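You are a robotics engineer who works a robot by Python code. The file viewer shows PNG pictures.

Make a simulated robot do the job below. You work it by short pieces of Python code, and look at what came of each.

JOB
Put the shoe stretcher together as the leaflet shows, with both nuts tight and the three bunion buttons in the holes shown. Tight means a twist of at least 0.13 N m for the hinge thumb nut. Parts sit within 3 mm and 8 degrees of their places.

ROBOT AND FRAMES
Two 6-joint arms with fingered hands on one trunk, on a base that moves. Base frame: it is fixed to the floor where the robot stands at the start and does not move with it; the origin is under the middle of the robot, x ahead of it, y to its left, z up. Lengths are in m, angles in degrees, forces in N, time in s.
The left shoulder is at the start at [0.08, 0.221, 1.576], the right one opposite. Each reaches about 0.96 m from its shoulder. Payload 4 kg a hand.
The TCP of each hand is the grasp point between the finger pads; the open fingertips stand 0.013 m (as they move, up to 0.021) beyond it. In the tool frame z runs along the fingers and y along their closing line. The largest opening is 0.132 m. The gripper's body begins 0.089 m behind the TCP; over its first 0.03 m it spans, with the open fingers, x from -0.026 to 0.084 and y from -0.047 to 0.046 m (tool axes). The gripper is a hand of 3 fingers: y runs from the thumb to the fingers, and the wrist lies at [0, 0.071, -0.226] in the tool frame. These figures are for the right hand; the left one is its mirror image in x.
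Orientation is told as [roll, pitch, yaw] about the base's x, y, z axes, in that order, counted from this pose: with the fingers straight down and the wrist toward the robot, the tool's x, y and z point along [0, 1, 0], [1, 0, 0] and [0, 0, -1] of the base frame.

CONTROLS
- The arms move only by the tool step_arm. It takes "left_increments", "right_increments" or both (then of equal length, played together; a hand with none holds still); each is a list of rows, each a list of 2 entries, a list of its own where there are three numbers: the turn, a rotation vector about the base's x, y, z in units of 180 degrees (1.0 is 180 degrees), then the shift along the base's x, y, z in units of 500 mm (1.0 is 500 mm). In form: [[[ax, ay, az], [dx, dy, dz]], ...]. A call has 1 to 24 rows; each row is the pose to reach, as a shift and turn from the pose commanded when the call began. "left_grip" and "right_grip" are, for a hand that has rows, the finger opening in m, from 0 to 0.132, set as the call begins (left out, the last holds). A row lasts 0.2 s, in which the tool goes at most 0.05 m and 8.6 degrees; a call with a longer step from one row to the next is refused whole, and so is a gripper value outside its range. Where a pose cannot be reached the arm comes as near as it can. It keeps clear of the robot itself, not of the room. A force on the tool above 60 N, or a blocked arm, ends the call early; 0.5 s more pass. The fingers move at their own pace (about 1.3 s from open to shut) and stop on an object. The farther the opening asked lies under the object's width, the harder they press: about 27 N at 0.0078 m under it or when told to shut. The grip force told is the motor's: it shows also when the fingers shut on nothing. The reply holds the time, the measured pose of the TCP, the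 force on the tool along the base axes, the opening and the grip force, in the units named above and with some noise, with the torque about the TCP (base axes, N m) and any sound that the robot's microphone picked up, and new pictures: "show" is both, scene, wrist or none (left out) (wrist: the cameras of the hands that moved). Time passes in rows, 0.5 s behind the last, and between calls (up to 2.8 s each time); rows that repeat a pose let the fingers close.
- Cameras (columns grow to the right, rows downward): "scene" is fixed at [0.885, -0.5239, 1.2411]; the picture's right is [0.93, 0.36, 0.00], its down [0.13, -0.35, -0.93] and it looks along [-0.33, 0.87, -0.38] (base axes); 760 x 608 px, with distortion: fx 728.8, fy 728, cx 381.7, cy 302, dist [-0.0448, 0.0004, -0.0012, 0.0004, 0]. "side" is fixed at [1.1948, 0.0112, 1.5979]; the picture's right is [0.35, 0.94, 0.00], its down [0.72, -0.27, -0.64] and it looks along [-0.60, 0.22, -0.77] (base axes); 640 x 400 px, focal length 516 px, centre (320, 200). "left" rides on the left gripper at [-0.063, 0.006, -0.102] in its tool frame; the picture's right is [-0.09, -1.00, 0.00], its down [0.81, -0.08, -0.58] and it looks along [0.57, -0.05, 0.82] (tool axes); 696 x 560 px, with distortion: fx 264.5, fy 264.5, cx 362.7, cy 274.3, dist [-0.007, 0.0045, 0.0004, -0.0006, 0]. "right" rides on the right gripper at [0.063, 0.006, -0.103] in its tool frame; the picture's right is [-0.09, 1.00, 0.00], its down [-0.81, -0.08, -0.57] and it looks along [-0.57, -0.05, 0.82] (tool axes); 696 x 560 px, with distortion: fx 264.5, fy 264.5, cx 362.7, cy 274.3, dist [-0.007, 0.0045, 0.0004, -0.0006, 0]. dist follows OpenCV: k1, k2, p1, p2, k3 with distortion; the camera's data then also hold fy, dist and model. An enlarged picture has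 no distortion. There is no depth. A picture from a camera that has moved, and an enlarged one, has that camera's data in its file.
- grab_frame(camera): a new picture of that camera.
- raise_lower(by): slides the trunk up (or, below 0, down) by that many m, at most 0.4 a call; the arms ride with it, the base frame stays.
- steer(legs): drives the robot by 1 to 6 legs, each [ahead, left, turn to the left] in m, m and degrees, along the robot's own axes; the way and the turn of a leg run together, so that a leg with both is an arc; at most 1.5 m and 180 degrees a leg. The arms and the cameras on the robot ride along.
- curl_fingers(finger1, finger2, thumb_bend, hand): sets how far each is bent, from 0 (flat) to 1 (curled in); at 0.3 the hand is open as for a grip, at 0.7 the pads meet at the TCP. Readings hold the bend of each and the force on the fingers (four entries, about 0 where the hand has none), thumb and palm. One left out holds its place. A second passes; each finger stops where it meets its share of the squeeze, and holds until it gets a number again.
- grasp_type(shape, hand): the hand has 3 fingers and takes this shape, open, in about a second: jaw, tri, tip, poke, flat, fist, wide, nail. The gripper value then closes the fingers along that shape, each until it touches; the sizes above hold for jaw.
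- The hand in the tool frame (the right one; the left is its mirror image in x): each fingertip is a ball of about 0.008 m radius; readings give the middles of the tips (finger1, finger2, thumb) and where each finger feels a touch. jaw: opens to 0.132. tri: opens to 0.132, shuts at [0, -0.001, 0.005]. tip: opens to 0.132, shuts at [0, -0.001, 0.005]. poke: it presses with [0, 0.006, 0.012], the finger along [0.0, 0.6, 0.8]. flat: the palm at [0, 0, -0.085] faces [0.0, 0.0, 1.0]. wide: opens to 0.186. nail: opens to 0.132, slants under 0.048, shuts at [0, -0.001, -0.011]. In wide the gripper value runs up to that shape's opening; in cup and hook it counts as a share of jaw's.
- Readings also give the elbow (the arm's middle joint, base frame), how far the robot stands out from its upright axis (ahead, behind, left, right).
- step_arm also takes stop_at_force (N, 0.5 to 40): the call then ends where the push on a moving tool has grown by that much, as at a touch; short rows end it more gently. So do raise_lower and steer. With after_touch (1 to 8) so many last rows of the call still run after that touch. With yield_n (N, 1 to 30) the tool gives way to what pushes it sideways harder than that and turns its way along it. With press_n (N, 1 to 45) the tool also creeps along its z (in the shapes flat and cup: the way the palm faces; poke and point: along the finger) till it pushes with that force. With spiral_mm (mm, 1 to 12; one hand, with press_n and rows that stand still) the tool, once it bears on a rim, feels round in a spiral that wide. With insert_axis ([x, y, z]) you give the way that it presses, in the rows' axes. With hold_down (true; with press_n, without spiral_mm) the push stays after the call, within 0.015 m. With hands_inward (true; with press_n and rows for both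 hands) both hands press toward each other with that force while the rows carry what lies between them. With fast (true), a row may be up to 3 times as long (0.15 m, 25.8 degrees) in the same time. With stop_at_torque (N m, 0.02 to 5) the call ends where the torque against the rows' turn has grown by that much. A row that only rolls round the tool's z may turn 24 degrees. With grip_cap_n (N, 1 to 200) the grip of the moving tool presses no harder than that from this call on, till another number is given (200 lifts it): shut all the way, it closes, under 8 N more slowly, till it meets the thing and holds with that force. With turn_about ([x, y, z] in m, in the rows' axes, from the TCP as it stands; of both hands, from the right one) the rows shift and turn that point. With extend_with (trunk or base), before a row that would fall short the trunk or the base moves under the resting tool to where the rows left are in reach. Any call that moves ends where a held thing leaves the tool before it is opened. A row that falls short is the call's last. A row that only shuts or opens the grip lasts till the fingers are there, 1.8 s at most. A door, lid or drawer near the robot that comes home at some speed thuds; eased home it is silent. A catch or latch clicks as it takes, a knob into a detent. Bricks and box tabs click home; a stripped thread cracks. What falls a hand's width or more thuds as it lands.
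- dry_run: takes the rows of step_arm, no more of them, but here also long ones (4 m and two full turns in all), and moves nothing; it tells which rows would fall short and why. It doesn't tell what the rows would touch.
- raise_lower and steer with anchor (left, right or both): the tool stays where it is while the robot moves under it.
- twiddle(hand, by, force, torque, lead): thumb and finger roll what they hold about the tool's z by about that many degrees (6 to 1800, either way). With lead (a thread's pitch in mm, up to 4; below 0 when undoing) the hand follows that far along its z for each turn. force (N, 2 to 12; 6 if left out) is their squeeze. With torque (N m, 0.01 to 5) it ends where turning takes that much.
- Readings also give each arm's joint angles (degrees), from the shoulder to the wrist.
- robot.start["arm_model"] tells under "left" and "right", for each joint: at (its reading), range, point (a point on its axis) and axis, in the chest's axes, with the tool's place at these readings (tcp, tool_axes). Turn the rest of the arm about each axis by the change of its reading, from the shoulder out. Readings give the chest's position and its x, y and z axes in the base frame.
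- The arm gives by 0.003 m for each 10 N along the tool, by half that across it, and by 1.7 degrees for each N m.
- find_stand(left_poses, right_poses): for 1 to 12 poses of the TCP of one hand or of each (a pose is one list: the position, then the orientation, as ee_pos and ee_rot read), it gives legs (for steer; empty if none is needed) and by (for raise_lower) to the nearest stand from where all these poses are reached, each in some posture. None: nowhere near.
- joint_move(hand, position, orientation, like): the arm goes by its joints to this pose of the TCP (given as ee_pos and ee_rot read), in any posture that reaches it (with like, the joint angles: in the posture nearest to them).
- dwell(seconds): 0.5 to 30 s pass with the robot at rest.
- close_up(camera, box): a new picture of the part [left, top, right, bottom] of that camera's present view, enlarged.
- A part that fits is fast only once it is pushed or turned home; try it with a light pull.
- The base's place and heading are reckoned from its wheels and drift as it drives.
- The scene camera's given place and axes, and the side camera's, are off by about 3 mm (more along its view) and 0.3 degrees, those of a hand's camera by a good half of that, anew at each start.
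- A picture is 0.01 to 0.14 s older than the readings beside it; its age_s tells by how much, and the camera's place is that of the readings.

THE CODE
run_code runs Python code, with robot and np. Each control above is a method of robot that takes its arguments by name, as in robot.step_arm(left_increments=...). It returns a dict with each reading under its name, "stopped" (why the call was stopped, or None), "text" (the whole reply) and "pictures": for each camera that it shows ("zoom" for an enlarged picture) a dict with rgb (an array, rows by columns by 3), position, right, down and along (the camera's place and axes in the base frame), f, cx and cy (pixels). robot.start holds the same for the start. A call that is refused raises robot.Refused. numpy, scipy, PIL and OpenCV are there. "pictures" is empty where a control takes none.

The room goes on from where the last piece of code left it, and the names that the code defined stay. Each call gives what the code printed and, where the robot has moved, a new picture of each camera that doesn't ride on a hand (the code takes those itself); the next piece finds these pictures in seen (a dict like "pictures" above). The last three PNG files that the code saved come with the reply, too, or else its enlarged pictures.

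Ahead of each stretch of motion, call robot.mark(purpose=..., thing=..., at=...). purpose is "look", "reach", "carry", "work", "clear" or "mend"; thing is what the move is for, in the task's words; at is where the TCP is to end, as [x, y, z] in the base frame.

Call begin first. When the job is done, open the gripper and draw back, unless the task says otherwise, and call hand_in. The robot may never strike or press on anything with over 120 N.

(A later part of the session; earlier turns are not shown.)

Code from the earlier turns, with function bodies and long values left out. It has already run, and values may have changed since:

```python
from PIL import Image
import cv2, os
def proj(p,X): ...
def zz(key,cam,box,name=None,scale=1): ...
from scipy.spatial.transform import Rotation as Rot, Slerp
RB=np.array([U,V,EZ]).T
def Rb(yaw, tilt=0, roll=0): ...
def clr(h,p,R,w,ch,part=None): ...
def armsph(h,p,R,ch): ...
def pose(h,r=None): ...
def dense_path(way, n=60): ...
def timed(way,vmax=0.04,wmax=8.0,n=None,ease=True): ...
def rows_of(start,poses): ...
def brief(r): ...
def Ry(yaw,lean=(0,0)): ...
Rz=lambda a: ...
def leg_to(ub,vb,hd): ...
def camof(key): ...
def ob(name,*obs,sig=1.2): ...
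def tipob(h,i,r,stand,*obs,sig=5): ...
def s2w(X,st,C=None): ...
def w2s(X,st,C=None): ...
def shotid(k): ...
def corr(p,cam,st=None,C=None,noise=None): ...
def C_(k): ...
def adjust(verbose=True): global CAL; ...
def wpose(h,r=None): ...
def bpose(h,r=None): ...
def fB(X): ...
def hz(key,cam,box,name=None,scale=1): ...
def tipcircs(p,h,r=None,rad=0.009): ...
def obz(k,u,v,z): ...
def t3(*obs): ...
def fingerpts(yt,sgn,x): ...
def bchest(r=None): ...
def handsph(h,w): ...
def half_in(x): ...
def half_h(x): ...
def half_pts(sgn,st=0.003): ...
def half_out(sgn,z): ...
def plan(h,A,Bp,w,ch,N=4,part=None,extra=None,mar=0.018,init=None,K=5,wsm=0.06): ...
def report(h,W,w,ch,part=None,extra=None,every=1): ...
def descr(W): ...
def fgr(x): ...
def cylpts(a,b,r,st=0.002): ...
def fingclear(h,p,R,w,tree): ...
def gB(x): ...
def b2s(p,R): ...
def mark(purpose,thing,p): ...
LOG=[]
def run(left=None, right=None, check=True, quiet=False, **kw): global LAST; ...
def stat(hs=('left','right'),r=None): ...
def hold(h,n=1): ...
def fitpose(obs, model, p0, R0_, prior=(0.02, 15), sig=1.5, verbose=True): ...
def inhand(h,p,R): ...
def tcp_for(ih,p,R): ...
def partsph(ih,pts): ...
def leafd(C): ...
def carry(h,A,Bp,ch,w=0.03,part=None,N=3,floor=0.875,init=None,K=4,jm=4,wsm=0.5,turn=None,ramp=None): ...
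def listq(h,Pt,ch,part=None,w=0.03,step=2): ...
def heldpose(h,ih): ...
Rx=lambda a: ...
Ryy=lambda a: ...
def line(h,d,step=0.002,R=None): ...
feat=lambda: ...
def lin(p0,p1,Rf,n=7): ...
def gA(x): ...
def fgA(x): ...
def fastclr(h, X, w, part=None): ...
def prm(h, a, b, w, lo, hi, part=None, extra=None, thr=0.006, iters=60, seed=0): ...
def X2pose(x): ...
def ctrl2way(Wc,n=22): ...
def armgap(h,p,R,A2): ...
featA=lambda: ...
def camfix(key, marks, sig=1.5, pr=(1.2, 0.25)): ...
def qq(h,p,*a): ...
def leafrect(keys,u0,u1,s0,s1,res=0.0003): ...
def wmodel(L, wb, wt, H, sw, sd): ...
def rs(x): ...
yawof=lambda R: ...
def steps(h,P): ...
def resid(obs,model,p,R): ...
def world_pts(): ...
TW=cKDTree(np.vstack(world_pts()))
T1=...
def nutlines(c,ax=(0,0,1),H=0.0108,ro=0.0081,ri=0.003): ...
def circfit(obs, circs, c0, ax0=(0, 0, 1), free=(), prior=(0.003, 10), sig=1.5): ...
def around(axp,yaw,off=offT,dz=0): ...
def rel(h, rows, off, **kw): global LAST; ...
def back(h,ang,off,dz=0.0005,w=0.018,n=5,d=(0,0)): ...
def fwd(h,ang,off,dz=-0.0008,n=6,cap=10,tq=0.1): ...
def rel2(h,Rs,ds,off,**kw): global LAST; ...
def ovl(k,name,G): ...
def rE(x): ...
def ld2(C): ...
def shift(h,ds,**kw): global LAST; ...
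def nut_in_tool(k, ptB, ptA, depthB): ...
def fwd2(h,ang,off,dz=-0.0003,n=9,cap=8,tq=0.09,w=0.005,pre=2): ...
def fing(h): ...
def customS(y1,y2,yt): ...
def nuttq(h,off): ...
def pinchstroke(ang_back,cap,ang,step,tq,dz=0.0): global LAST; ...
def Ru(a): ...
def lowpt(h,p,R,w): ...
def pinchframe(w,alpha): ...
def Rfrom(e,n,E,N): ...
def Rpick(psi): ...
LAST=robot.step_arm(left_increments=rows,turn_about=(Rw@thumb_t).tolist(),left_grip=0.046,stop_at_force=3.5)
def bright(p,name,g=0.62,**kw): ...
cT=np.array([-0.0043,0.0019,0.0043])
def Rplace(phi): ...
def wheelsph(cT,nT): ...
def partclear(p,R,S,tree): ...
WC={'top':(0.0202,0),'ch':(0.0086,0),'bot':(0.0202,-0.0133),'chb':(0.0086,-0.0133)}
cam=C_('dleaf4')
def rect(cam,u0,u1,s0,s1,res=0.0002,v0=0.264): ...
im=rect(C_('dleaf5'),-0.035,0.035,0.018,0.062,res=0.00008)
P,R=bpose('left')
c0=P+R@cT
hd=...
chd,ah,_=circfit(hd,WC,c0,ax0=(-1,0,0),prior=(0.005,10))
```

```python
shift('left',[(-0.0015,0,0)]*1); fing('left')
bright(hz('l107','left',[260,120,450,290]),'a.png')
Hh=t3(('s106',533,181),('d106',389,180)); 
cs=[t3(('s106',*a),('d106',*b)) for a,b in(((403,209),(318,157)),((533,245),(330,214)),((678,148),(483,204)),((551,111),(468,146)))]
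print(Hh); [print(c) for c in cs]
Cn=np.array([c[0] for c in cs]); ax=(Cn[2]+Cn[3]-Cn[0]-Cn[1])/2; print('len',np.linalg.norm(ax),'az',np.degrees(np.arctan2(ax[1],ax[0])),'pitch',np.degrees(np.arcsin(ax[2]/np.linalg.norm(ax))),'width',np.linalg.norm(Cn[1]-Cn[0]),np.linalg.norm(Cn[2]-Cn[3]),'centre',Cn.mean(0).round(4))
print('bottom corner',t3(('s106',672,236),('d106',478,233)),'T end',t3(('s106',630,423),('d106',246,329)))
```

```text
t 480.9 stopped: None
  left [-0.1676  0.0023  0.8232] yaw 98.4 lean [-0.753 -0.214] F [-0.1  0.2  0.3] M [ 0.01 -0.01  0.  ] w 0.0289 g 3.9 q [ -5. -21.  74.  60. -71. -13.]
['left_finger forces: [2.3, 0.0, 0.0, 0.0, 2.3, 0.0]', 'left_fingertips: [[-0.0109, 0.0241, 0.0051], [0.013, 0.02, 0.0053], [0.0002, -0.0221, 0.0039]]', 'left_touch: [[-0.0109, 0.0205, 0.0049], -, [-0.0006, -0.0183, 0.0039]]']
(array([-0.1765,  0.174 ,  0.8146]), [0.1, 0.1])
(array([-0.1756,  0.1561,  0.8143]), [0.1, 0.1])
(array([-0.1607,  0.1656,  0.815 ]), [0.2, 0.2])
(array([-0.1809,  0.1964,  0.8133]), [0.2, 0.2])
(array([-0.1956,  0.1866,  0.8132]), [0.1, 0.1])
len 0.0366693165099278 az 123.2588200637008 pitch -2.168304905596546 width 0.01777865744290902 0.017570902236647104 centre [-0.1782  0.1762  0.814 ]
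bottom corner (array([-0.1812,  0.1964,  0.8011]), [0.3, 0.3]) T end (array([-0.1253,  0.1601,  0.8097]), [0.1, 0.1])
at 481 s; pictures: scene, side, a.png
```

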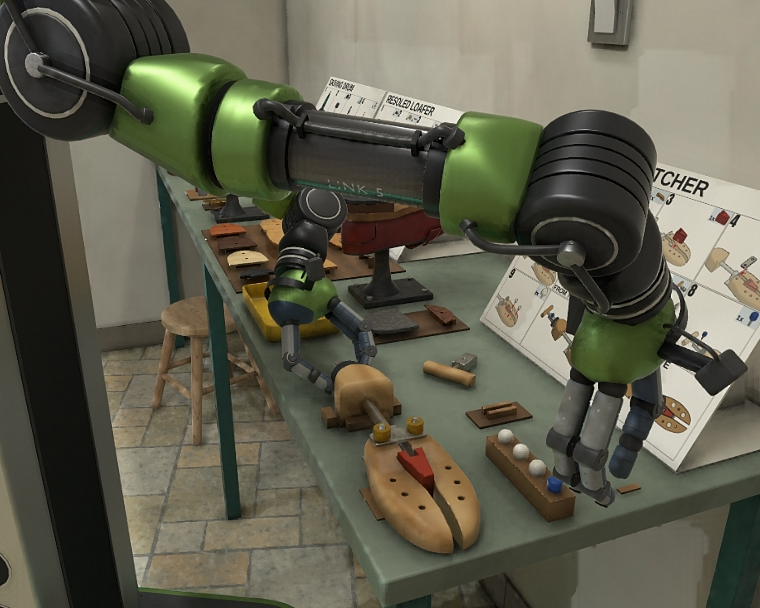

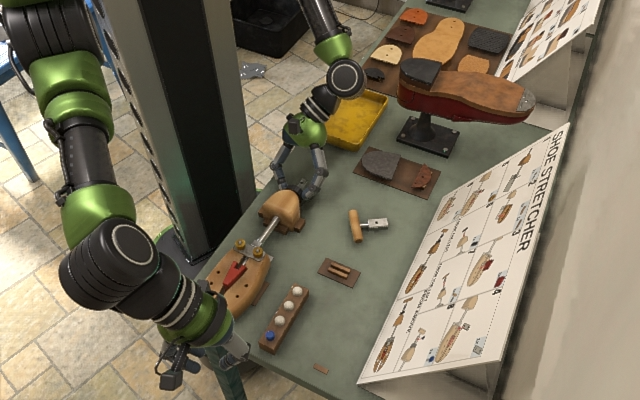

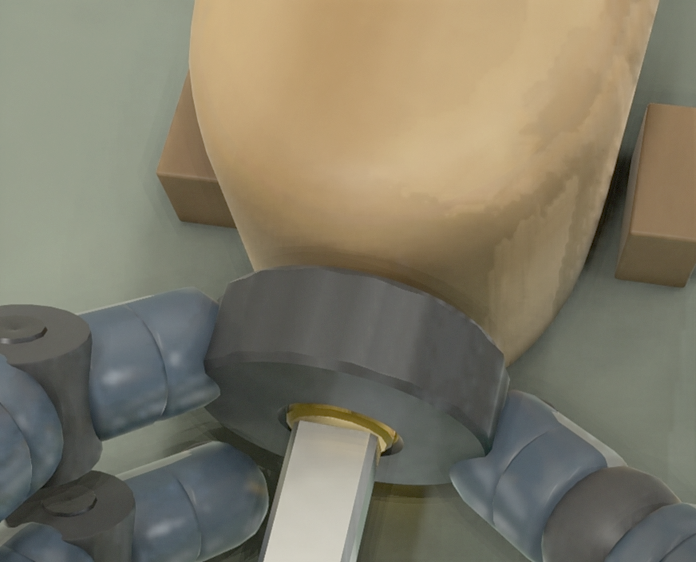

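```python
ch=bchest()
P,R=bpose('left')
A1=(P+np.array([-0.022,-0.003,0.034]),R)
Rh=Rb(213.3); ph=np.array([-0.1765,0.1740,0.8148])
print(qq('left',ph,213.3),qq('left',ph+[0,0,0.03],213.3),qq('left',[-0.225,0.0075,0.835],90),qq('left',[-0.19,0.0075,0.835],90),qq('left',[-0.2,0.09,0.87],150))
WHp=np.array([[ -0.159+du,0.0068+0.021*np.cos(t),0.8268+0.021*np.sin(t)] for du in(-0.0067,0,0.0067) for t in np.linspace(0,2*np.pi,40)])
from scipy.spatial import cKDTree
TW2=cKDTree(np.vstack([TW.data,WHp]))
for t in(0,0.2,0.4,0.6,0.8,1): print(t,round(fingclear('left',P+(A1[0]-P)*t,R,0.052,TW2),4),end='; ')
print(clr('left',A1[0],R,0.05,ch)[0][45:].min(),clr('left',A1[0],R,0.05,ch)[1])
way=carry('left',A1,(ph+np.array([0,0,0.022]),Rh),ch,w=0.04,N=4,floor=0.85,turn=115)
Pt=timed(way,vmax=0.04,wmax=8.0)
listq('left',Pt,ch,w=0.04,step=1); print(len(Pt))
print(np.round([fingclear('left',p,R_,0.05,TW2) for p,R_ in Pt],3)); print(np.round([fingclear('left',p,R_,0.05,T1) for p,R_ in Pt],3))
Ar,_=armsph('right',*bpose('right'),ch); print(np.round([armgap('left',p,R_,Ar) for p,R_ in Pt],3))
```

```text
[-11, -5, 74, 22, -32, 148] [-11, -7, 82, 19, -37, 151] [-21, -12, 84, 29, -100, 46] [-25, -8, 81, 31, -98, 50] [-9, -12, 91, 41, -77, 87]
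0 0.0002; 0.2 0.0023; 0.4 0.006; 0.6 0.0105; 0.8 0.0146; 1 0.0198; 0.01999999999999999 [  1.697  -26.2711  84.3938  55.2933 -78.4972 -11.1513]
0 [-0.189  0.002  0.862] yaw 101 [-0.73 -0.24] [  1. -27.  86.  57. -77.  -7.] low 0.844 clr 0.020
1 [-0.189  0.008  0.869] yaw 107 [-0.7  -0.28] [ -1. -28.  89.  59. -74.  -0.] low 0.851 clr 0.020
2 [-0.188  0.016  0.877] yaw 113 [-0.65 -0.32] [ -3. -30.  92.  61. -70.   9.] low 0.858 clr 0.020
3 [-0.188  0.024  0.883] yaw 120 [-0.59 -0.35] [ -6. -30.  94.  62. -65.  18.] low 0.863 clr 0.020
4 [-0.187  0.035  0.887] yaw 127 [-0.54 -0.37] [ -8. -31.  96.  63. -61.  27.] low 0.866 clr 0.020
5 [-0.186  0.046  0.89 ] yaw 134 [-0.48 -0.39] [-10. -30.  97.  63. -57.  36.] low 0.868 clr 0.020
6 [-0.185  0.059  0.892] yaw 141 [-0.41 -0.39] [-11. -29.  98.  61. -53.  45.] low 0.869 clr 0.020
7 [-0.184  0.071  0.892] yaw 148 [-0.35 -0.39] [-12. -28.  99.  59. -49.  55.] low 0.869 clr 0.020
8 [-0.183  0.084  0.891] yaw 155 [-0.3  -0.37] [-13. -27.  99.  57. -46.  65.] low 0.868 clr 0.020
9 [-0.182  0.097  0.889] yaw 162 [-0.24 -0.35] [-13. -25.  98.  53. -44.  76.] low 0.867 clr 0.020
10 [-0.181  0.11   0.887] yaw 169 [-0.19 -0.32] [-14. -23.  97.  48. -42.  87.] low 0.865 clr 0.020
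11 [-0.18   0.123  0.882] yaw 176 [-0.14 -0.28] [-14. -21.  96.  44. -40.  97.] low 0.862 clr 0.020
12 [-0.179  0.135  0.877] yaw -177 [-0.1  -0.23] [-13. -18.  94.  39. -39. 108.] low 0.857 clr 0.020
13 [-0.179  0.146  0.87 ] yaw -169 [-0.06 -0.18] [-13. -16.  92.  34. -39. 118.] low 0.851 clr 0.020
14 [-0.178  0.156  0.862] yaw -162 [-0.04 -0.13] [-13. -13.  89.  29. -38. 129.] low 0.844 clr 0.020
15 [-0.177  0.164  0.852] yaw -155 [-0.02 -0.07] [-12. -10.  85.  25. -37. 138.] low 0.836 clr 0.020
16 [-0.177  0.171  0.842] yaw -150 [-0.   -0.03] [-12.  -8.  82.  21. -36. 146.] low 0.828 clr 0.020
17 [-0.176  0.174  0.837] yaw -147 [-0. -0.] [-11.  -7.  80.  19. -36. 150.] low 0.823 clr 0.020
18
[0.019 0.019 0.02  0.023 0.026 0.029 0.03  0.034 0.042 0.054 0.067 0.08  0.094 0.099 0.103 0.104 0.105 0.105]
[0.08  0.084 0.087 0.086 0.085 0.084 0.082 0.081 0.08  0.079 0.079 0.078 0.077 0.075 0.071 0.067 0.064 0.063]
[0.311 0.308 0.307 0.308 0.307 0.302 0.299 0.299 0.299 0.303 0.307 0.309 0.311 0.315 0.32  0.324 0.326 0.327]
at 481 s; pictures: none, as the robot has not moved
```

```python
P,R=bpose('left'); mark('clear','wheel',A1[0])
d=A1[0]-P
shift('left',[d*0,d*0.02,d*0.2,d*0.55,d*1.0],left_grip=0.052)
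bright(hz('l108','left',[260,120,450,290]),'a.png')
mark('reach','handle',ph)
P,R=bpose('left')
Pt=timed([(P,R)]+way[1:],vmax=0.04,wmax=8.0); print(steps('left',Pt))
run(left=Pt+[Pt[-1]],left_grip=0.036)
p=hz('l109','left',[250,150,470,350]); T,Cs=tipcircs(p,'left',rad=0.008)
bright(p,'b.png',g=0.8,lines=Cs+[[fB(c) for c in list(Cn)+[Cn[0]]]])
bright(zz('d109','side',[275,175,315,205]),'c.png')
```

```text
t 483.3 stopped: None
  left [-0.19    0.0007  0.8579] yaw 98.3 lean [-0.751 -0.212] F [-0.  -0.5 -0.2] M [-0.02  0.03  0.  ] w 0.0522 g 0.0 q [  2. -26.  84.  55. -78. -11.]
[0.014 7.64 ]
t 487.6 stopped: None
  left [-0.1766  0.1734  0.8383] yaw -146.6 lean [ 0.008 -0.005] F [-0.3  1.  -0.8] M [0.01 0.01 0.02] w 0.0372 g 0.1 q [-12.  -8.  81.  18. -36. 152.]
at 488 s; pictures: scene, side, a.png, b.png, c.png
```

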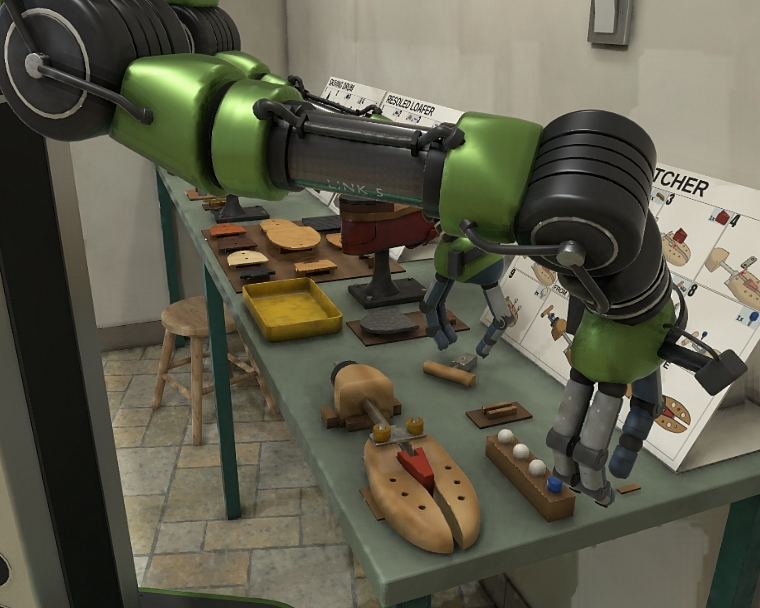

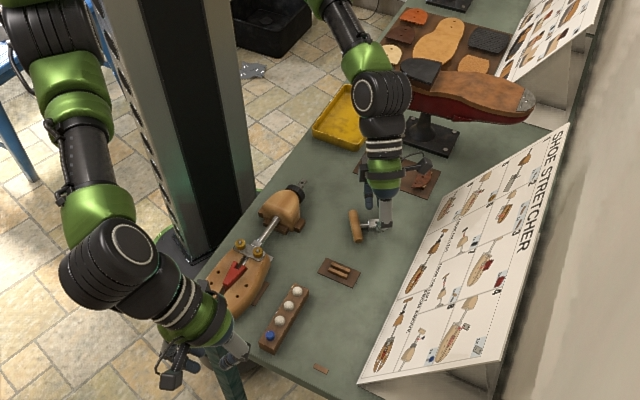

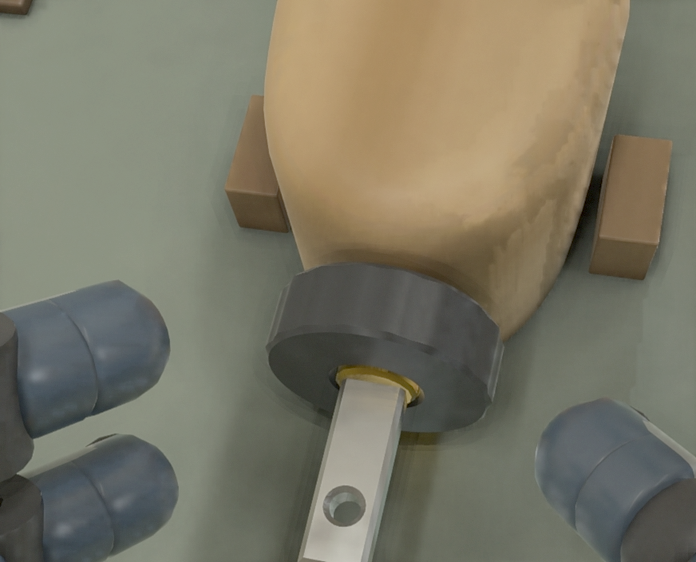

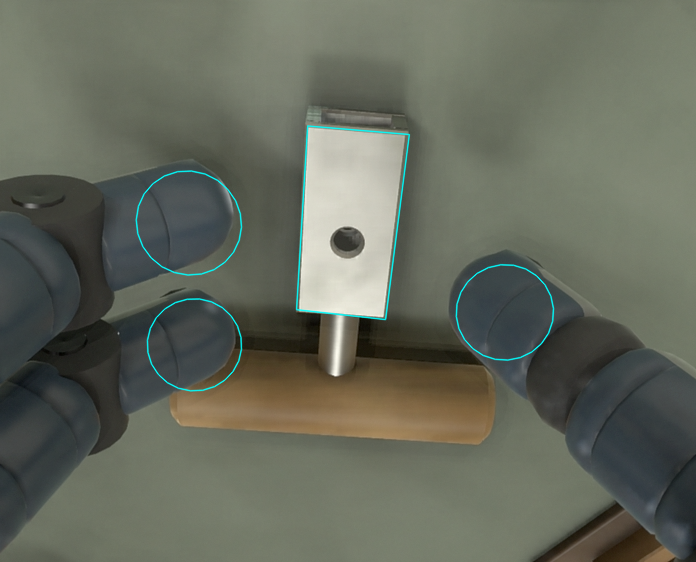

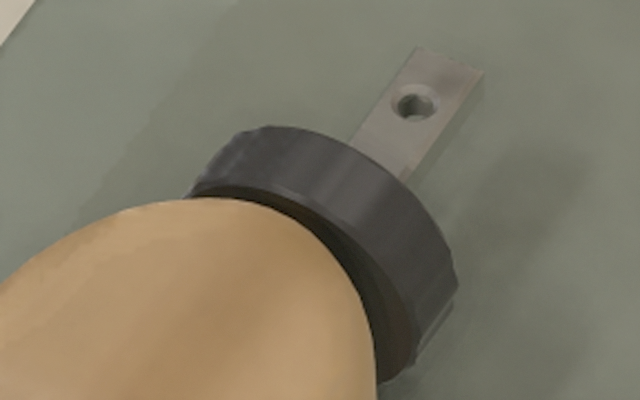

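```python
P,R=bpose('left')
dz=0.8150-P[2]
shift('left',[(0,0.0003,dz*t) for t in(0.22,0.45,0.66,0.84,0.95,1)],stop_at_force=3.0); fing('left')
p=hz('l110','left',[260,170,460,350]); bright(p,'a.png',g=0.8)
zz('s110','scene',[420,330,510,402],'b.png')
```

```text
t 489.3 stopped: None
  left [-0.1769  0.1746  0.8142] yaw -146.7 lean [ 0.007 -0.008] F [0.2 0.1 0.2] M [ 0.   -0.03 -0.01] w 0.0372 g 0.0 q [-12.  -6.  75.  20. -32. 149.]
['left_finger forces: [0.0, 0.0, 0.1, 0.0, 0.4, 0.1]', 'left_fingertips: [[-0.0111, 0.0254, 0.005], [0.0119, 0.0253, 0.0049], [0.0002, -0.0266, 0.0041]]', 'left_touch: [-, -, [0.0043, -0.0291, 0.0143]]']
at 489 s; pictures: scene, side, a.png, b.png
```

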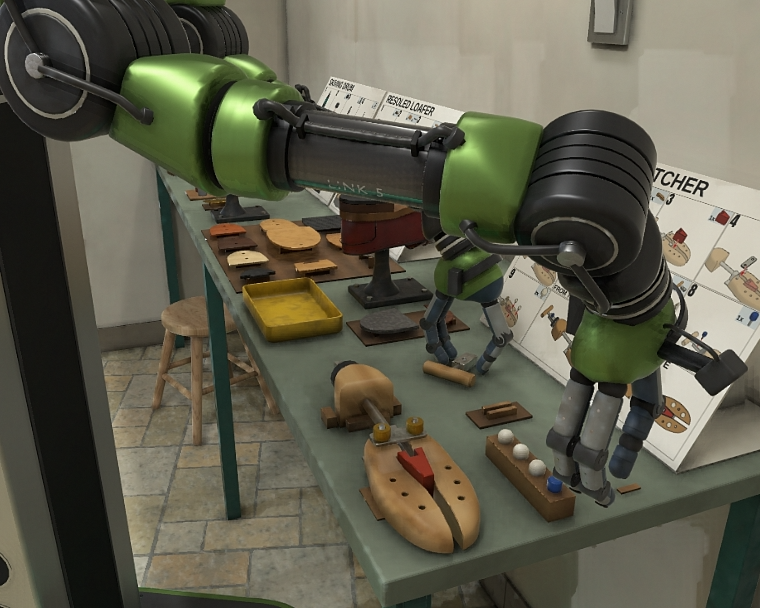

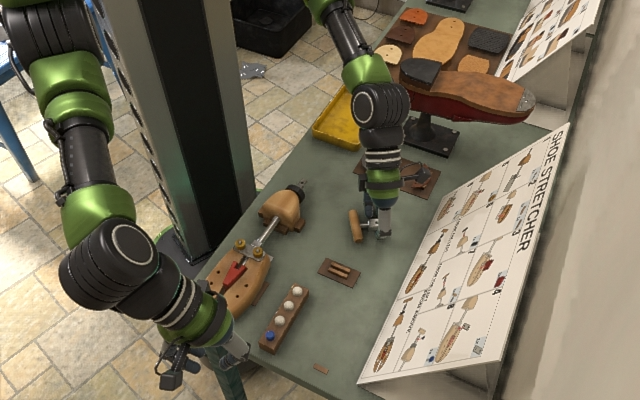

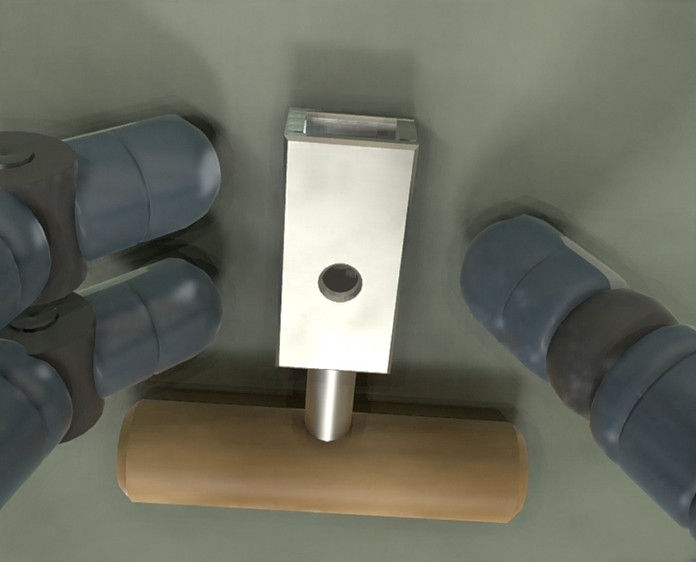

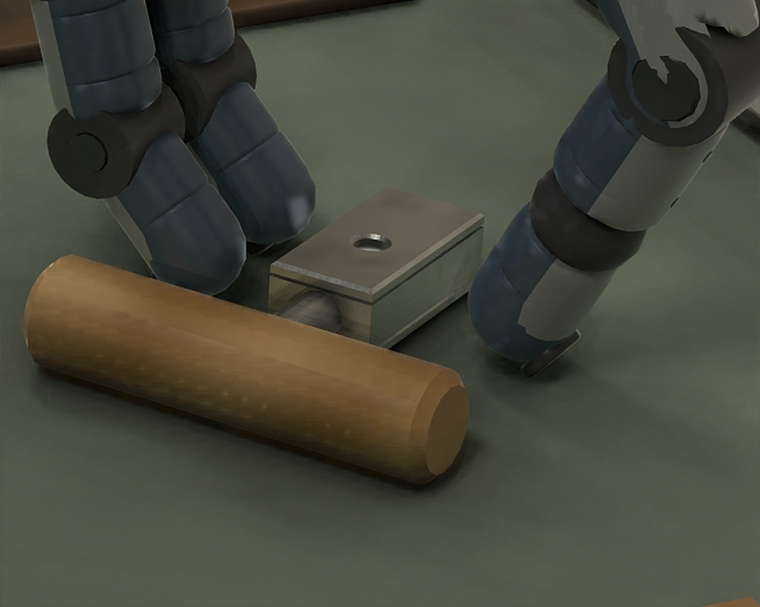

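```python
shift('left',[(0,0,0.0005)]*3,left_grip=0.008,grip_cap_n=18); fing('left')
if LAST['left_gripper_width']>0.012:
    mark('carry','handle',np.array([-0.190,0.0072,0.8335]))
    shift('left',[(0,0,0.003),(0,0,0.010),(0,-0.002,0.020),(0,-0.006,0.030)]); fing('left')
p=hz('l111','left',[280,180,440,330]); bright(p,'a.png',g=0.8)
zz('s111','scene',[415,315,495,379],'b.png'); zz('d111','side',[340,190,404,240],'c.png')
```

```text
t 490.7 stopped: None
  left [-0.1768  0.1743  0.8146] yaw -146.7 lean [ 0.009 -0.007] F [ 0.2 -0.2  0.5] M [-0.04 -0.01  0.  ] w 0.0172 g 18.0 q [-12.  -6.  75.  20. -32. 149.]
['left_finger forces: [7.6, 7.4, 0.1, 0.0, 14.9, 0.0]', 'left_fingertips: [[-0.0118, 0.0147, 0.0052], [0.0125, 0.0154, 0.0033], [-0.0005, -0.0135, 0.003]]', 'left_touch: [[-0.0118, 0.0105, 0.0054], [0.0107, 0.0093, 0.0043], [0.0009, -0.0078, 0.0037]]']
t 491.9 stopped: None
  left [-0.1778  0.1681  0.8439] yaw -146.7 lean [ 0.007 -0.008] F [ 0.   0.  -0.3] M [ 0.    0.   -0.01] w 0.0172 g 18.3 q [-13.  -9.  83.  17. -37. 153.]
['left_finger forces: [7.6, 7.5, 0.0, 0.1, 14.9, 0.0]', 'left_fingertips: [[-0.0118, 0.0147, 0.0052], [0.0125, 0.0154, 0.0033], [-0.0005, -0.0135, 0.003]]', 'left_touch: [[-0.0114, 0.0096, 0.0049], [0.0114, 0.0086, 0.0046], [-0.0008, -0.0076, 0.0026]]']
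at 492 s; pictures: scene, side, a.png, b.png, c.png
```

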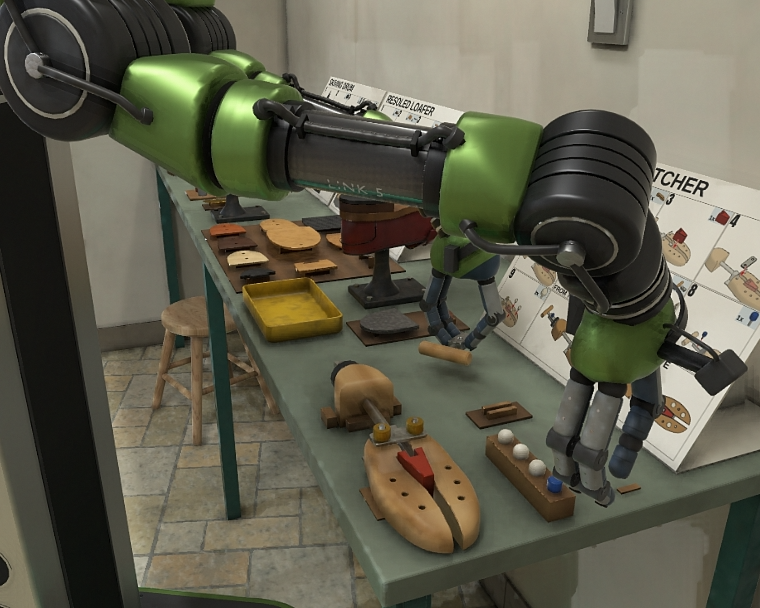

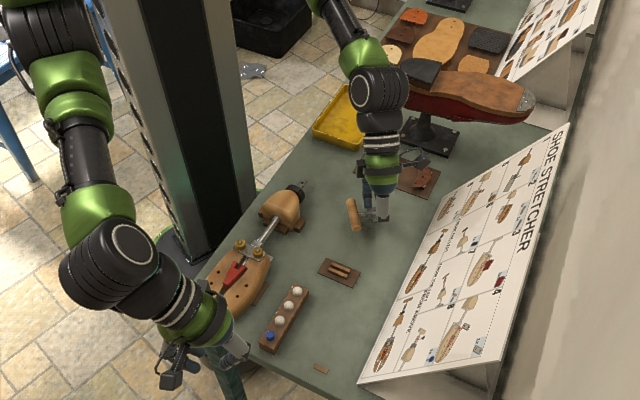

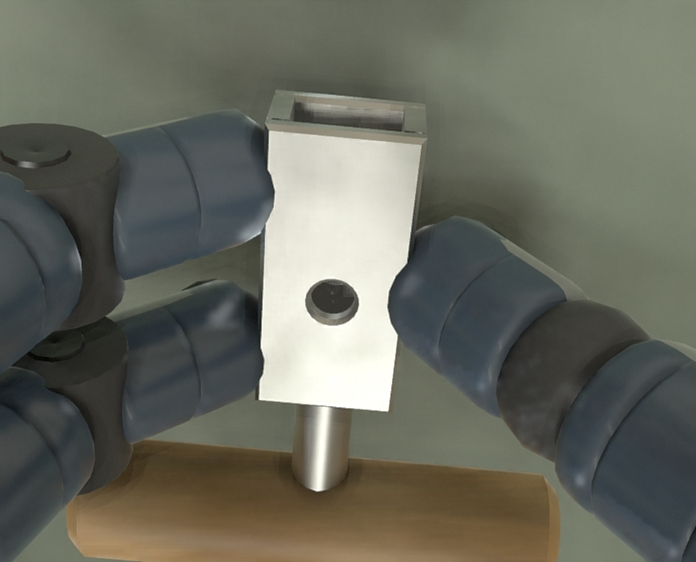

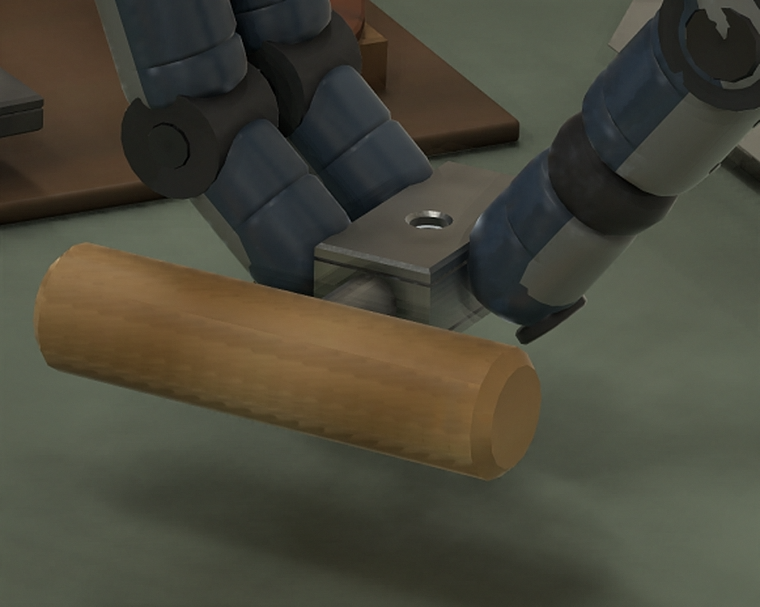

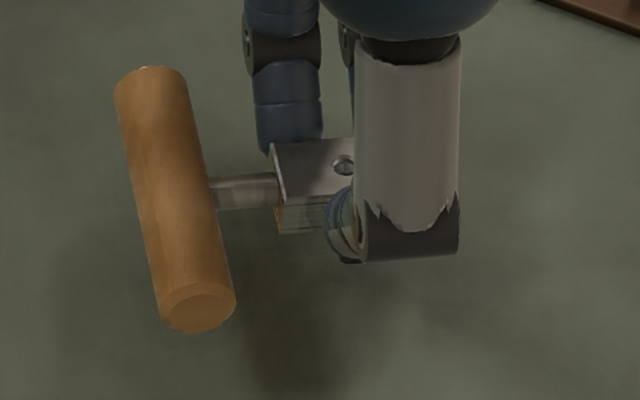

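```python
HM={'hole':(0,0,0.0064),'RL':(-0.0155,0.0088,0.0064),'RR':(-0.0155,-0.0088,0.0064),'FR':(0.0212,-0.0088,0.0064),'FL':(0.0212,0.0088,0.0064),'TR':(-0.0397,-0.0352,0),'TL':(-0.0397,0.0352,0),
 'mTL':(0.0220,0.0064,0.0035),'mTR':(0.0220,-0.0064,0.0035),'mBL':(0.0220,0.0064,-0.0035),'mBR':(0.0220,-0.0064,-0.0035),'FBL':(0.0212,0.0088,-0.0064),'FBR':(0.0212,-0.0088,-0.0064)}
P,R=bpose('left')
obs=[('l111','hole',331,302),('l111','RL',260,400),('l111','RR',388,411),('l111','FR',421,143),('l111','FL',270,130),
     ('s111','hole',429,220),('s111','RL',318,243),('s111','RR',429,270),('s111','FL',447,162),('s111','TR',515,416),
     ('d111','RL',273,143),('d111','RR',286,199),('d111','TR',200,313),('d111','hole',344,165)]
pH_,RH_=fitpose(obs,HM,P+np.array([0,0,-0.007]),Rz(123.3)); print(resid(obs,HM,pH_,RH_))
ihH=inhand('left',pH_,RH_); print(ihH[0].round(4),ihH[1].round(3))
p2,R2=fitpose(obs[:5],HM,pH_,RH_,prior=(0.003,3))
print([(n,proj(C_('l111'),fB(p2+R2@np.array(HM[n]))).round(0).tolist()) for n in('mTL','mTR','mBL','mBR','FBL','FBR')])
def handlesph(ih):
    S=[[*(ih[0]+ih[1]@np.array([-0.0397,y,0])),0.0095] for y in np.linspace(-0.027,0.027,7)]+[[*(ih[0]+ih[1]@np.array([x,y,0])),0.0075] for x in(-0.01,0.003,0.016) for y in(-0.003,0.003)]
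    return np.array(S)
HS_=handlesph(ihH)
tg=np.array([-0.1899,0.0071,0.8268]); Rtg=Rz(-0.4)
pHov,RHov=tcp_for(ihH,tg+Rtg@np.array([-0.0385,0,0]),Rtg); print(pHov,yawof(RHov),-RHov[:2,2])
way=carry('left',(P,R),(pHov,RHov),ch,w=0.017,part=HS_,N=4,floor=0.83,turn=-123.7)
Pt=timed(way,vmax=0.035,wmax=8.0)
listq('left',Pt,ch,part=HS_,w=0.017,step=1)
print(np.round([fingclear('left',p,R_,0.017,TW2) for p,R_ in Pt],3)); print(np.round([partclear(p,R_,HS_,TW2) for p,R_ in Pt],3)); print(np.round([partclear(p,R_,HS_,T1) for p,R_ in Pt],3))
```

```text
fit p [-0.1776  0.1667  0.8386] rpy [ -2.5   1.8 123.9] sd [0.08 0.09 0.09 0.5  0.27 0.14] res 4.1
[('l111', 'hole', [3.0, -1.0]), ('l111', 'RL', [-1.0, -2.0]), ('l111', 'RR', [5.0, -1.0]), ('l111', 'FR', [6.0, -1.0]), ('l111', 'FL', [-2.0, -3.0]), ('s111', 'hole', [-4.0, -1.0]), ('s111', 'RL', [-4.0, -1.0]), ('s111', 'RR', [-1.0, -1.0]), ('s111', 'FL', [-4.0, -2.0]), ('s111', 'TR', [1.0, -1.0]), ('d111', 'RL', [-3.0, -0.0]), ('d111', 'RR', [-2.0, 1.0]), ('d111', 'TR', [-2.0, 2.0]), ('d111', 'hole', [-2.0, 1.0])]
[0.0013 0.0006 0.0053] [[-0.999  0.013 -0.041]
 [ 0.011  0.999  0.046]
 [ 0.041  0.045 -0.998]]
fit p [-0.1763  0.1645  0.8352] rpy [ -2.1   5.2 123.8] sd [0.36 0.48 0.82 1.21 1.31 0.32] res 1.3
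[('mTL', [292.0, 118.0]), ('mTR', [401.0, 128.0]), ('mBL', [297.0, 102.0]), ('mBR', [400.0, 112.0]), ('FBL', [280.0, 101.0]), ('FBR', [418.0, 113.0])]
[-0.2273  0.0065  0.8321] 88.96940539204921 [-0.0414 -0.0451]
0 [-0.18   0.162  0.845] yaw -150 [ 0.01 -0.01] [-12.  -9.  83.  20. -38. 147.] low 0.830 clr 0.020
1 [-0.183  0.152  0.846] yaw -156 [ 0.01 -0.01] [-12. -10.  85.  25. -41. 139.] low 0.831 clr 0.020
2 [-0.186  0.14   0.848] yaw -164 [ 0.01 -0.01] [-11. -11.  86.  30. -45. 129.] low 0.833 clr 0.020
3 [-0.19   0.128  0.849] yaw -171 [ 0.01 -0.01] [-11. -12.  87.  34. -49. 120.] low 0.834 clr 0.020
4 [-0.194  0.115  0.85 ] yaw -179 [ 0.02 -0.02] [-11. -13.  88.  37. -54. 113.] low 0.836 clr 0.020
5 [-0.198  0.103  0.852] yaw 174 [ 0.02 -0.02] [-10. -14.  89.  38. -58. 106.] low 0.837 clr 0.020
6 [-0.201  0.091  0.853] yaw 166 [ 0.02 -0.02] [-11. -14.  90.  40. -63.  99.] low 0.838 clr 0.020
7 [-0.205  0.08   0.853] yaw 159 [ 0.02 -0.02] [-11. -15.  90.  40. -67.  94.] low 0.839 clr 0.020
8 [-0.208  0.069  0.854] yaw 151 [ 0.01 -0.03] [-11. -15.  91.  40. -72.  88.] low 0.839 clr 0.020
9 [-0.211  0.058  0.854] yaw 144 [ 0.01 -0.03] [-12. -16.  91.  40. -76.  83.] low 0.840 clr 0.020
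10 [-0.214  0.049  0.854] yaw 136 [ 0.01 -0.04] [-13. -16.  91.  39. -80.  78.] low 0.839 clr 0.020
11 [-0.217  0.039  0.853] yaw 128 [ 0.   -0.04] [-14. -16.  91.  38. -84.  72.] low 0.838 clr 0.020
12 [-0.22   0.03   0.851] yaw 121 [-0.   -0.04] [-15. -16.  91.  37. -87.  67.] low 0.836 clr 0.020
13 [-0.222  0.023  0.849] yaw 113 [-0.01 -0.04] [-17. -16.  90.  35. -90.  62.] low 0.834 clr 0.020
14 [-0.224  0.017  0.845] yaw 106 [-0.02 -0.05] [-18. -15.  90.  33. -93.  57.] low 0.831 clr 0.020
15 [-0.226  0.012  0.84 ] yaw 98 [-0.03 -0.05] [-19. -15.  88.  31. -95.  51.] low 0.825 clr 0.020
16 [-0.227  0.008  0.835] yaw 92 [-0.04 -0.05] [-20. -14.  87.  29. -96.  47.] low 0.820 clr 0.020
17 [-0.227  0.007  0.832] yaw 89 [-0.04 -0.05] [-21. -14.  86.  28. -97.  44.] low 0.817 clr 0.020
[0.099 0.096 0.09  0.084 0.068 0.053 0.039 0.028 0.023 0.024 0.022 0.018 0.013 0.012 0.013 0.016 0.014 0.012]
[0.072 0.067 0.058 0.045 0.031 0.024 0.021 0.022 0.015 0.015 0.022 0.03  0.025 0.018 0.011 0.005 0.004 0.005]
[0.094 0.092 0.082 0.074 0.067 0.061 0.057 0.055 0.053 0.048 0.042 0.036 0.03  0.024 0.019 0.013 0.007 0.004]
at 492 s; pictures: none, as the robot has not moved
```

```python
way2=[way[0]]+[(p+np.array([du,0,0.002]),R_) for (p,R_),du in zip(way[1:-1],(-0.006,-0.013,-0.015,-0.011))]+[way[-1]]
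Pt=timed(way2,vmax=0.035,wmax=8.0)
print(np.round([partclear(p,R_,HS_,TW2) for p,R_ in Pt],3),min(clr('left',p,R_,0.017,ch,HS_)[0].min() for p,R_ in Pt),steps('left',Pt))
run(left=Pt+[Pt[-1]]); fing('left')
bright(hz('l112','left',[280,140,440,300]),'a.png',g=0.8); bright(zz('s112','scene',[300,325,370,381]),'b.png',g=0.7); bright(zz('d112','side',[280,155,340,200]),'c.png',g=0.7)
```

```text
[0.073 0.068 0.059 0.046 0.035 0.033 0.031 0.025 0.023 0.027 0.035 0.039 0.031 0.024 0.017 0.01  0.006 0.005] 0.01999999999999999 [0.014 7.539]
t 496.0 stopped: None
  left [-0.225   0.0067  0.8329] yaw 88.6 lean [-0.041 -0.041] F [ 0.6  0.1 -0.5] M [-0.01 -0.02  0.04] w 0.0169 g 17.6 q [-22. -14.  86.  28. -97.  44.]
['left_finger forces: [7.9, 7.4, 0.1, 0.0, 15.4, 0.0]', 'left_fingertips: [[-0.0117, 0.0155, 0.0043], [0.0124, 0.0143, 0.0051], [0.0003, -0.0151, 0.003]]', 'left_touch: [[-0.0118, 0.0088, 0.0039], [0.0113, 0.0087, 0.0034], [-0.0004, -0.0088, 0.0031]]']
at 496 s; pictures: scene, side, a.png, b.png, c.png
```

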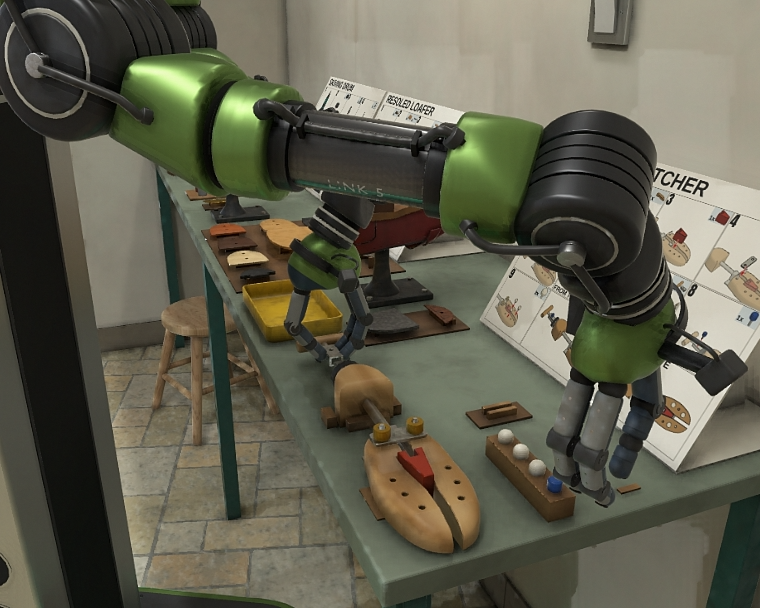

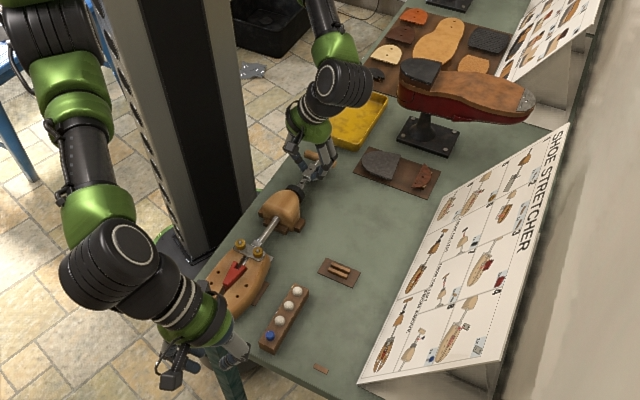

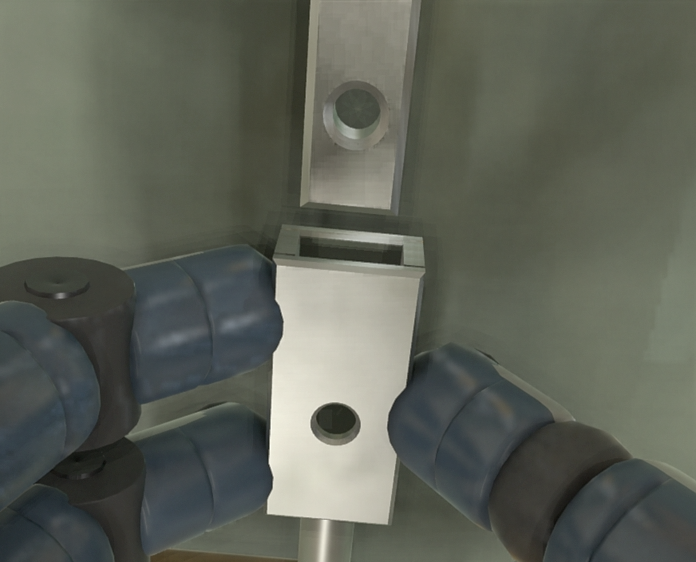

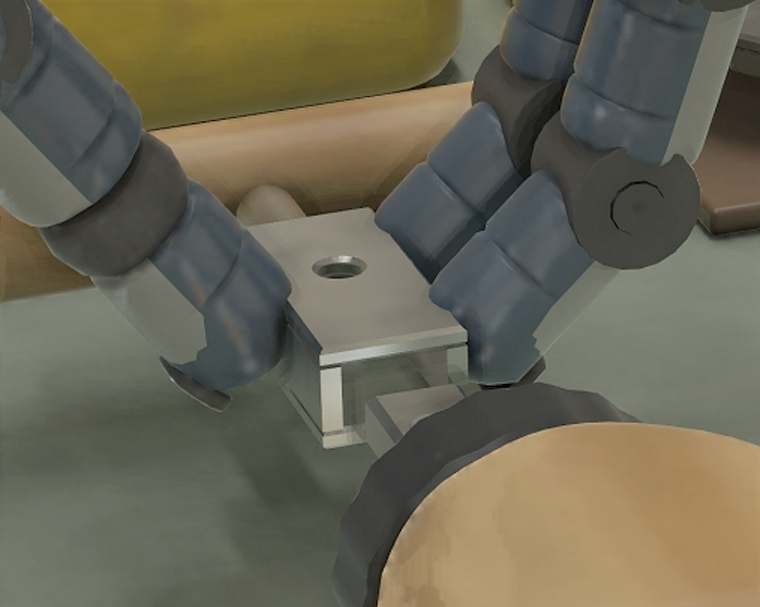

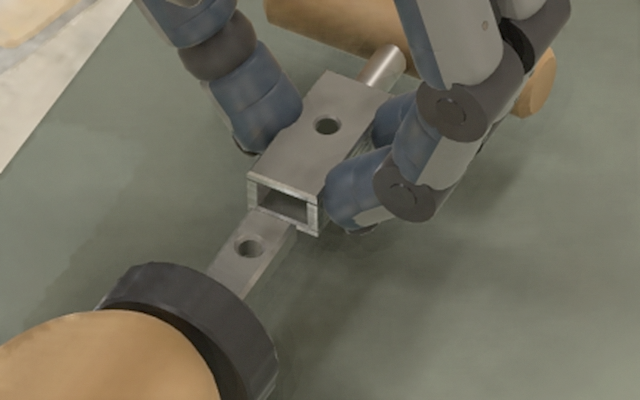

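```python
P,R=bpose('left'); p0=P+R@ihH[0]; R0=R@ihH[1]; print('pred',p0.round(4),Rot.from_matrix(R0).as_euler('xyz',degrees=True).round(1))
obsF=[('s112','hole',339,266),('s112','FR',322,353),('s112','FL',463,326),('s112','RL',373,208),
      ('d112','hole',326,125),('d112','FR',251,172),('d112','FL',314,195),('d112','RR',327,71),('d112','RL',387,93)]
obsH=[('l112','hole',335,423),('l112','RL',268,513),('l112','RR',389,523),('l112','FL',276,265),('l112','FR',420,278)]
pf,Rf=fitpose(obsF,HM,p0,R0); print(resid(obsF,HM,pf,Rf))
print('mouth',t3(('s112',342,368),('d112',258,183)),t3(('s112',447,347),('d112',307,202)),t3(('s112',343,430),('d112',258,206)))
print('tang',t3(('s112',377,396),('d112',252,209)),t3(('s112',455,384),('d112',293,225)),obz('d112',248,246,0.8298))
# tie the hand shot to the socket as the fixed cameras see it, then read the tang in it
camfix('l112',[(pf+Rf@np.array(HM[o[1]]),o[2],o[3]) for o in obsH],pr=(2.5,0.4))
print([obz('l112',u,v,0.8298).round(4) for u,v in((356,115),(310,202),(391,208),(319,0),(412,0))])
print('mouth centre',(pf+Rf@np.array([0.022,0,0])).round(4))
```

```text
pred [-0.226   0.0075  0.8276] [-0.2  0.  -0.8]
fit p [-0.2271  0.0074  0.8267] rpy [ 2.  -1.5 -1. ] sd [0.22 0.12 0.16 0.73 0.35 0.27] res 3.7
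[('s112', 'hole', [0.0, 2.0]), ('s112', 'FR', [-2.0, -1.0]), ('s112', 'FL', [1.0, -1.0]), ('s112', 'RL', [-2.0, -2.0]), ('d112', 'hole', [0.0, 1.0]), ('d112', 'FR', [-4.0, 1.0]), ('d112', 'FL', [2.0, 3.0]), ('d112', 'RR', [-2.0, -0.0]), ('d112', 'RL', [6.0, 2.0])]
mouth (array([-0.2065,  0.0006,  0.8307]), [0.1, 0.1]) (array([-0.2058,  0.0134,  0.8315]), [0.1, 0.1]) (array([-0.2064,  0.0005,  0.8228]), [0.2, 0.2])
tang (array([-0.1996,  0.0027,  0.8299]), [0.1, 0.1]) (array([-0.2003,  0.0126,  0.8292]), [0.1, 0.1]) [-0.1896  0.007   0.8298]
shot [-0.05  1.07 -1.59  0.2  -0.13  0.01] res 1.4
[array([-0.189 ,  0.0072,  0.8298]), array([-0.1992,  0.012 ,  0.8298]), array([-0.1992,  0.0023,  0.8298]), array([-0.1776,  0.0119,  0.8298]), array([-0.1769,  0.002 ,  0.8298])]
mouth centre [-0.2051  0.007   0.8272]
at 496 s; pictures: none, as the robot has not moved
```

```python
offM=R.T@(pf+Rf@np.array([0.022,0,0])-P)
rv=np.radians([-1.7,0.8,0.7])
def relv(h,rows,off,**kw):
    # rows: (bench rotation vector in degrees, bench shift), about a point of the tool
    global LAST
    P,R=wpose(h); ta=(R@np.array(off)).tolist()
    inc=[[(RB@np.array(a,float)/180).tolist(),((RB@np.array(d,float))/0.5).tolist()] for a,d in rows]
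    LAST=robot.step_arm(**{h+'_increments':inc},turn_about=ta,**kw); LOG.append(LAST); stat([h]); return LAST
a=np.array([-1.7,0.8,0.7]); dd=np.array([0,0.0003,-0.0002])
rows=[(a*0.6,dd*0.6+[0.001,0,0]),(a,dd+[0.003,0,0])]+[(a,dd+[u,-0.006*u,0]) for u in(0.005,0.007,0.009,0.012,0.016,0.020,0.024,0.028,0.031,0.034)]
relv('left',rows,offM,stop_at_force=5.0); fing('left')
bright(hz('l113','left',[280,140,440,300]),'a.png',g=0.8); bright(zz('d113','side',[275,165,325,205]),'c.png',g=0.7)
```

```text
t 499.0 stopped: None
  left [-0.1929  0.0054  0.8322] yaw 178.8 lean [0.02  0.015] F [-1.4 -0.1 -1.7] M [ 0.01  0.04 -0.01] w 0.0157 g 17.8 q [-26.  -9.  82.  31. -97.  49.]
['left_finger forces: [6.0, 7.0, 0.0, 0.0, 12.5, 0.0]', 'left_fingertips: [[-0.012, 0.0116, 0.0022], [0.0117, 0.0121, 0.0044], [-0.0003, -0.0124, 0.0017]]', 'left_touch: [[-0.0112, 0.009, 0.0028], [0.0108, 0.0093, 0.0039], [0.0, -0.0093, 0.0018]]']
at 499 s; pictures: scene, side, a.png, c.png
```

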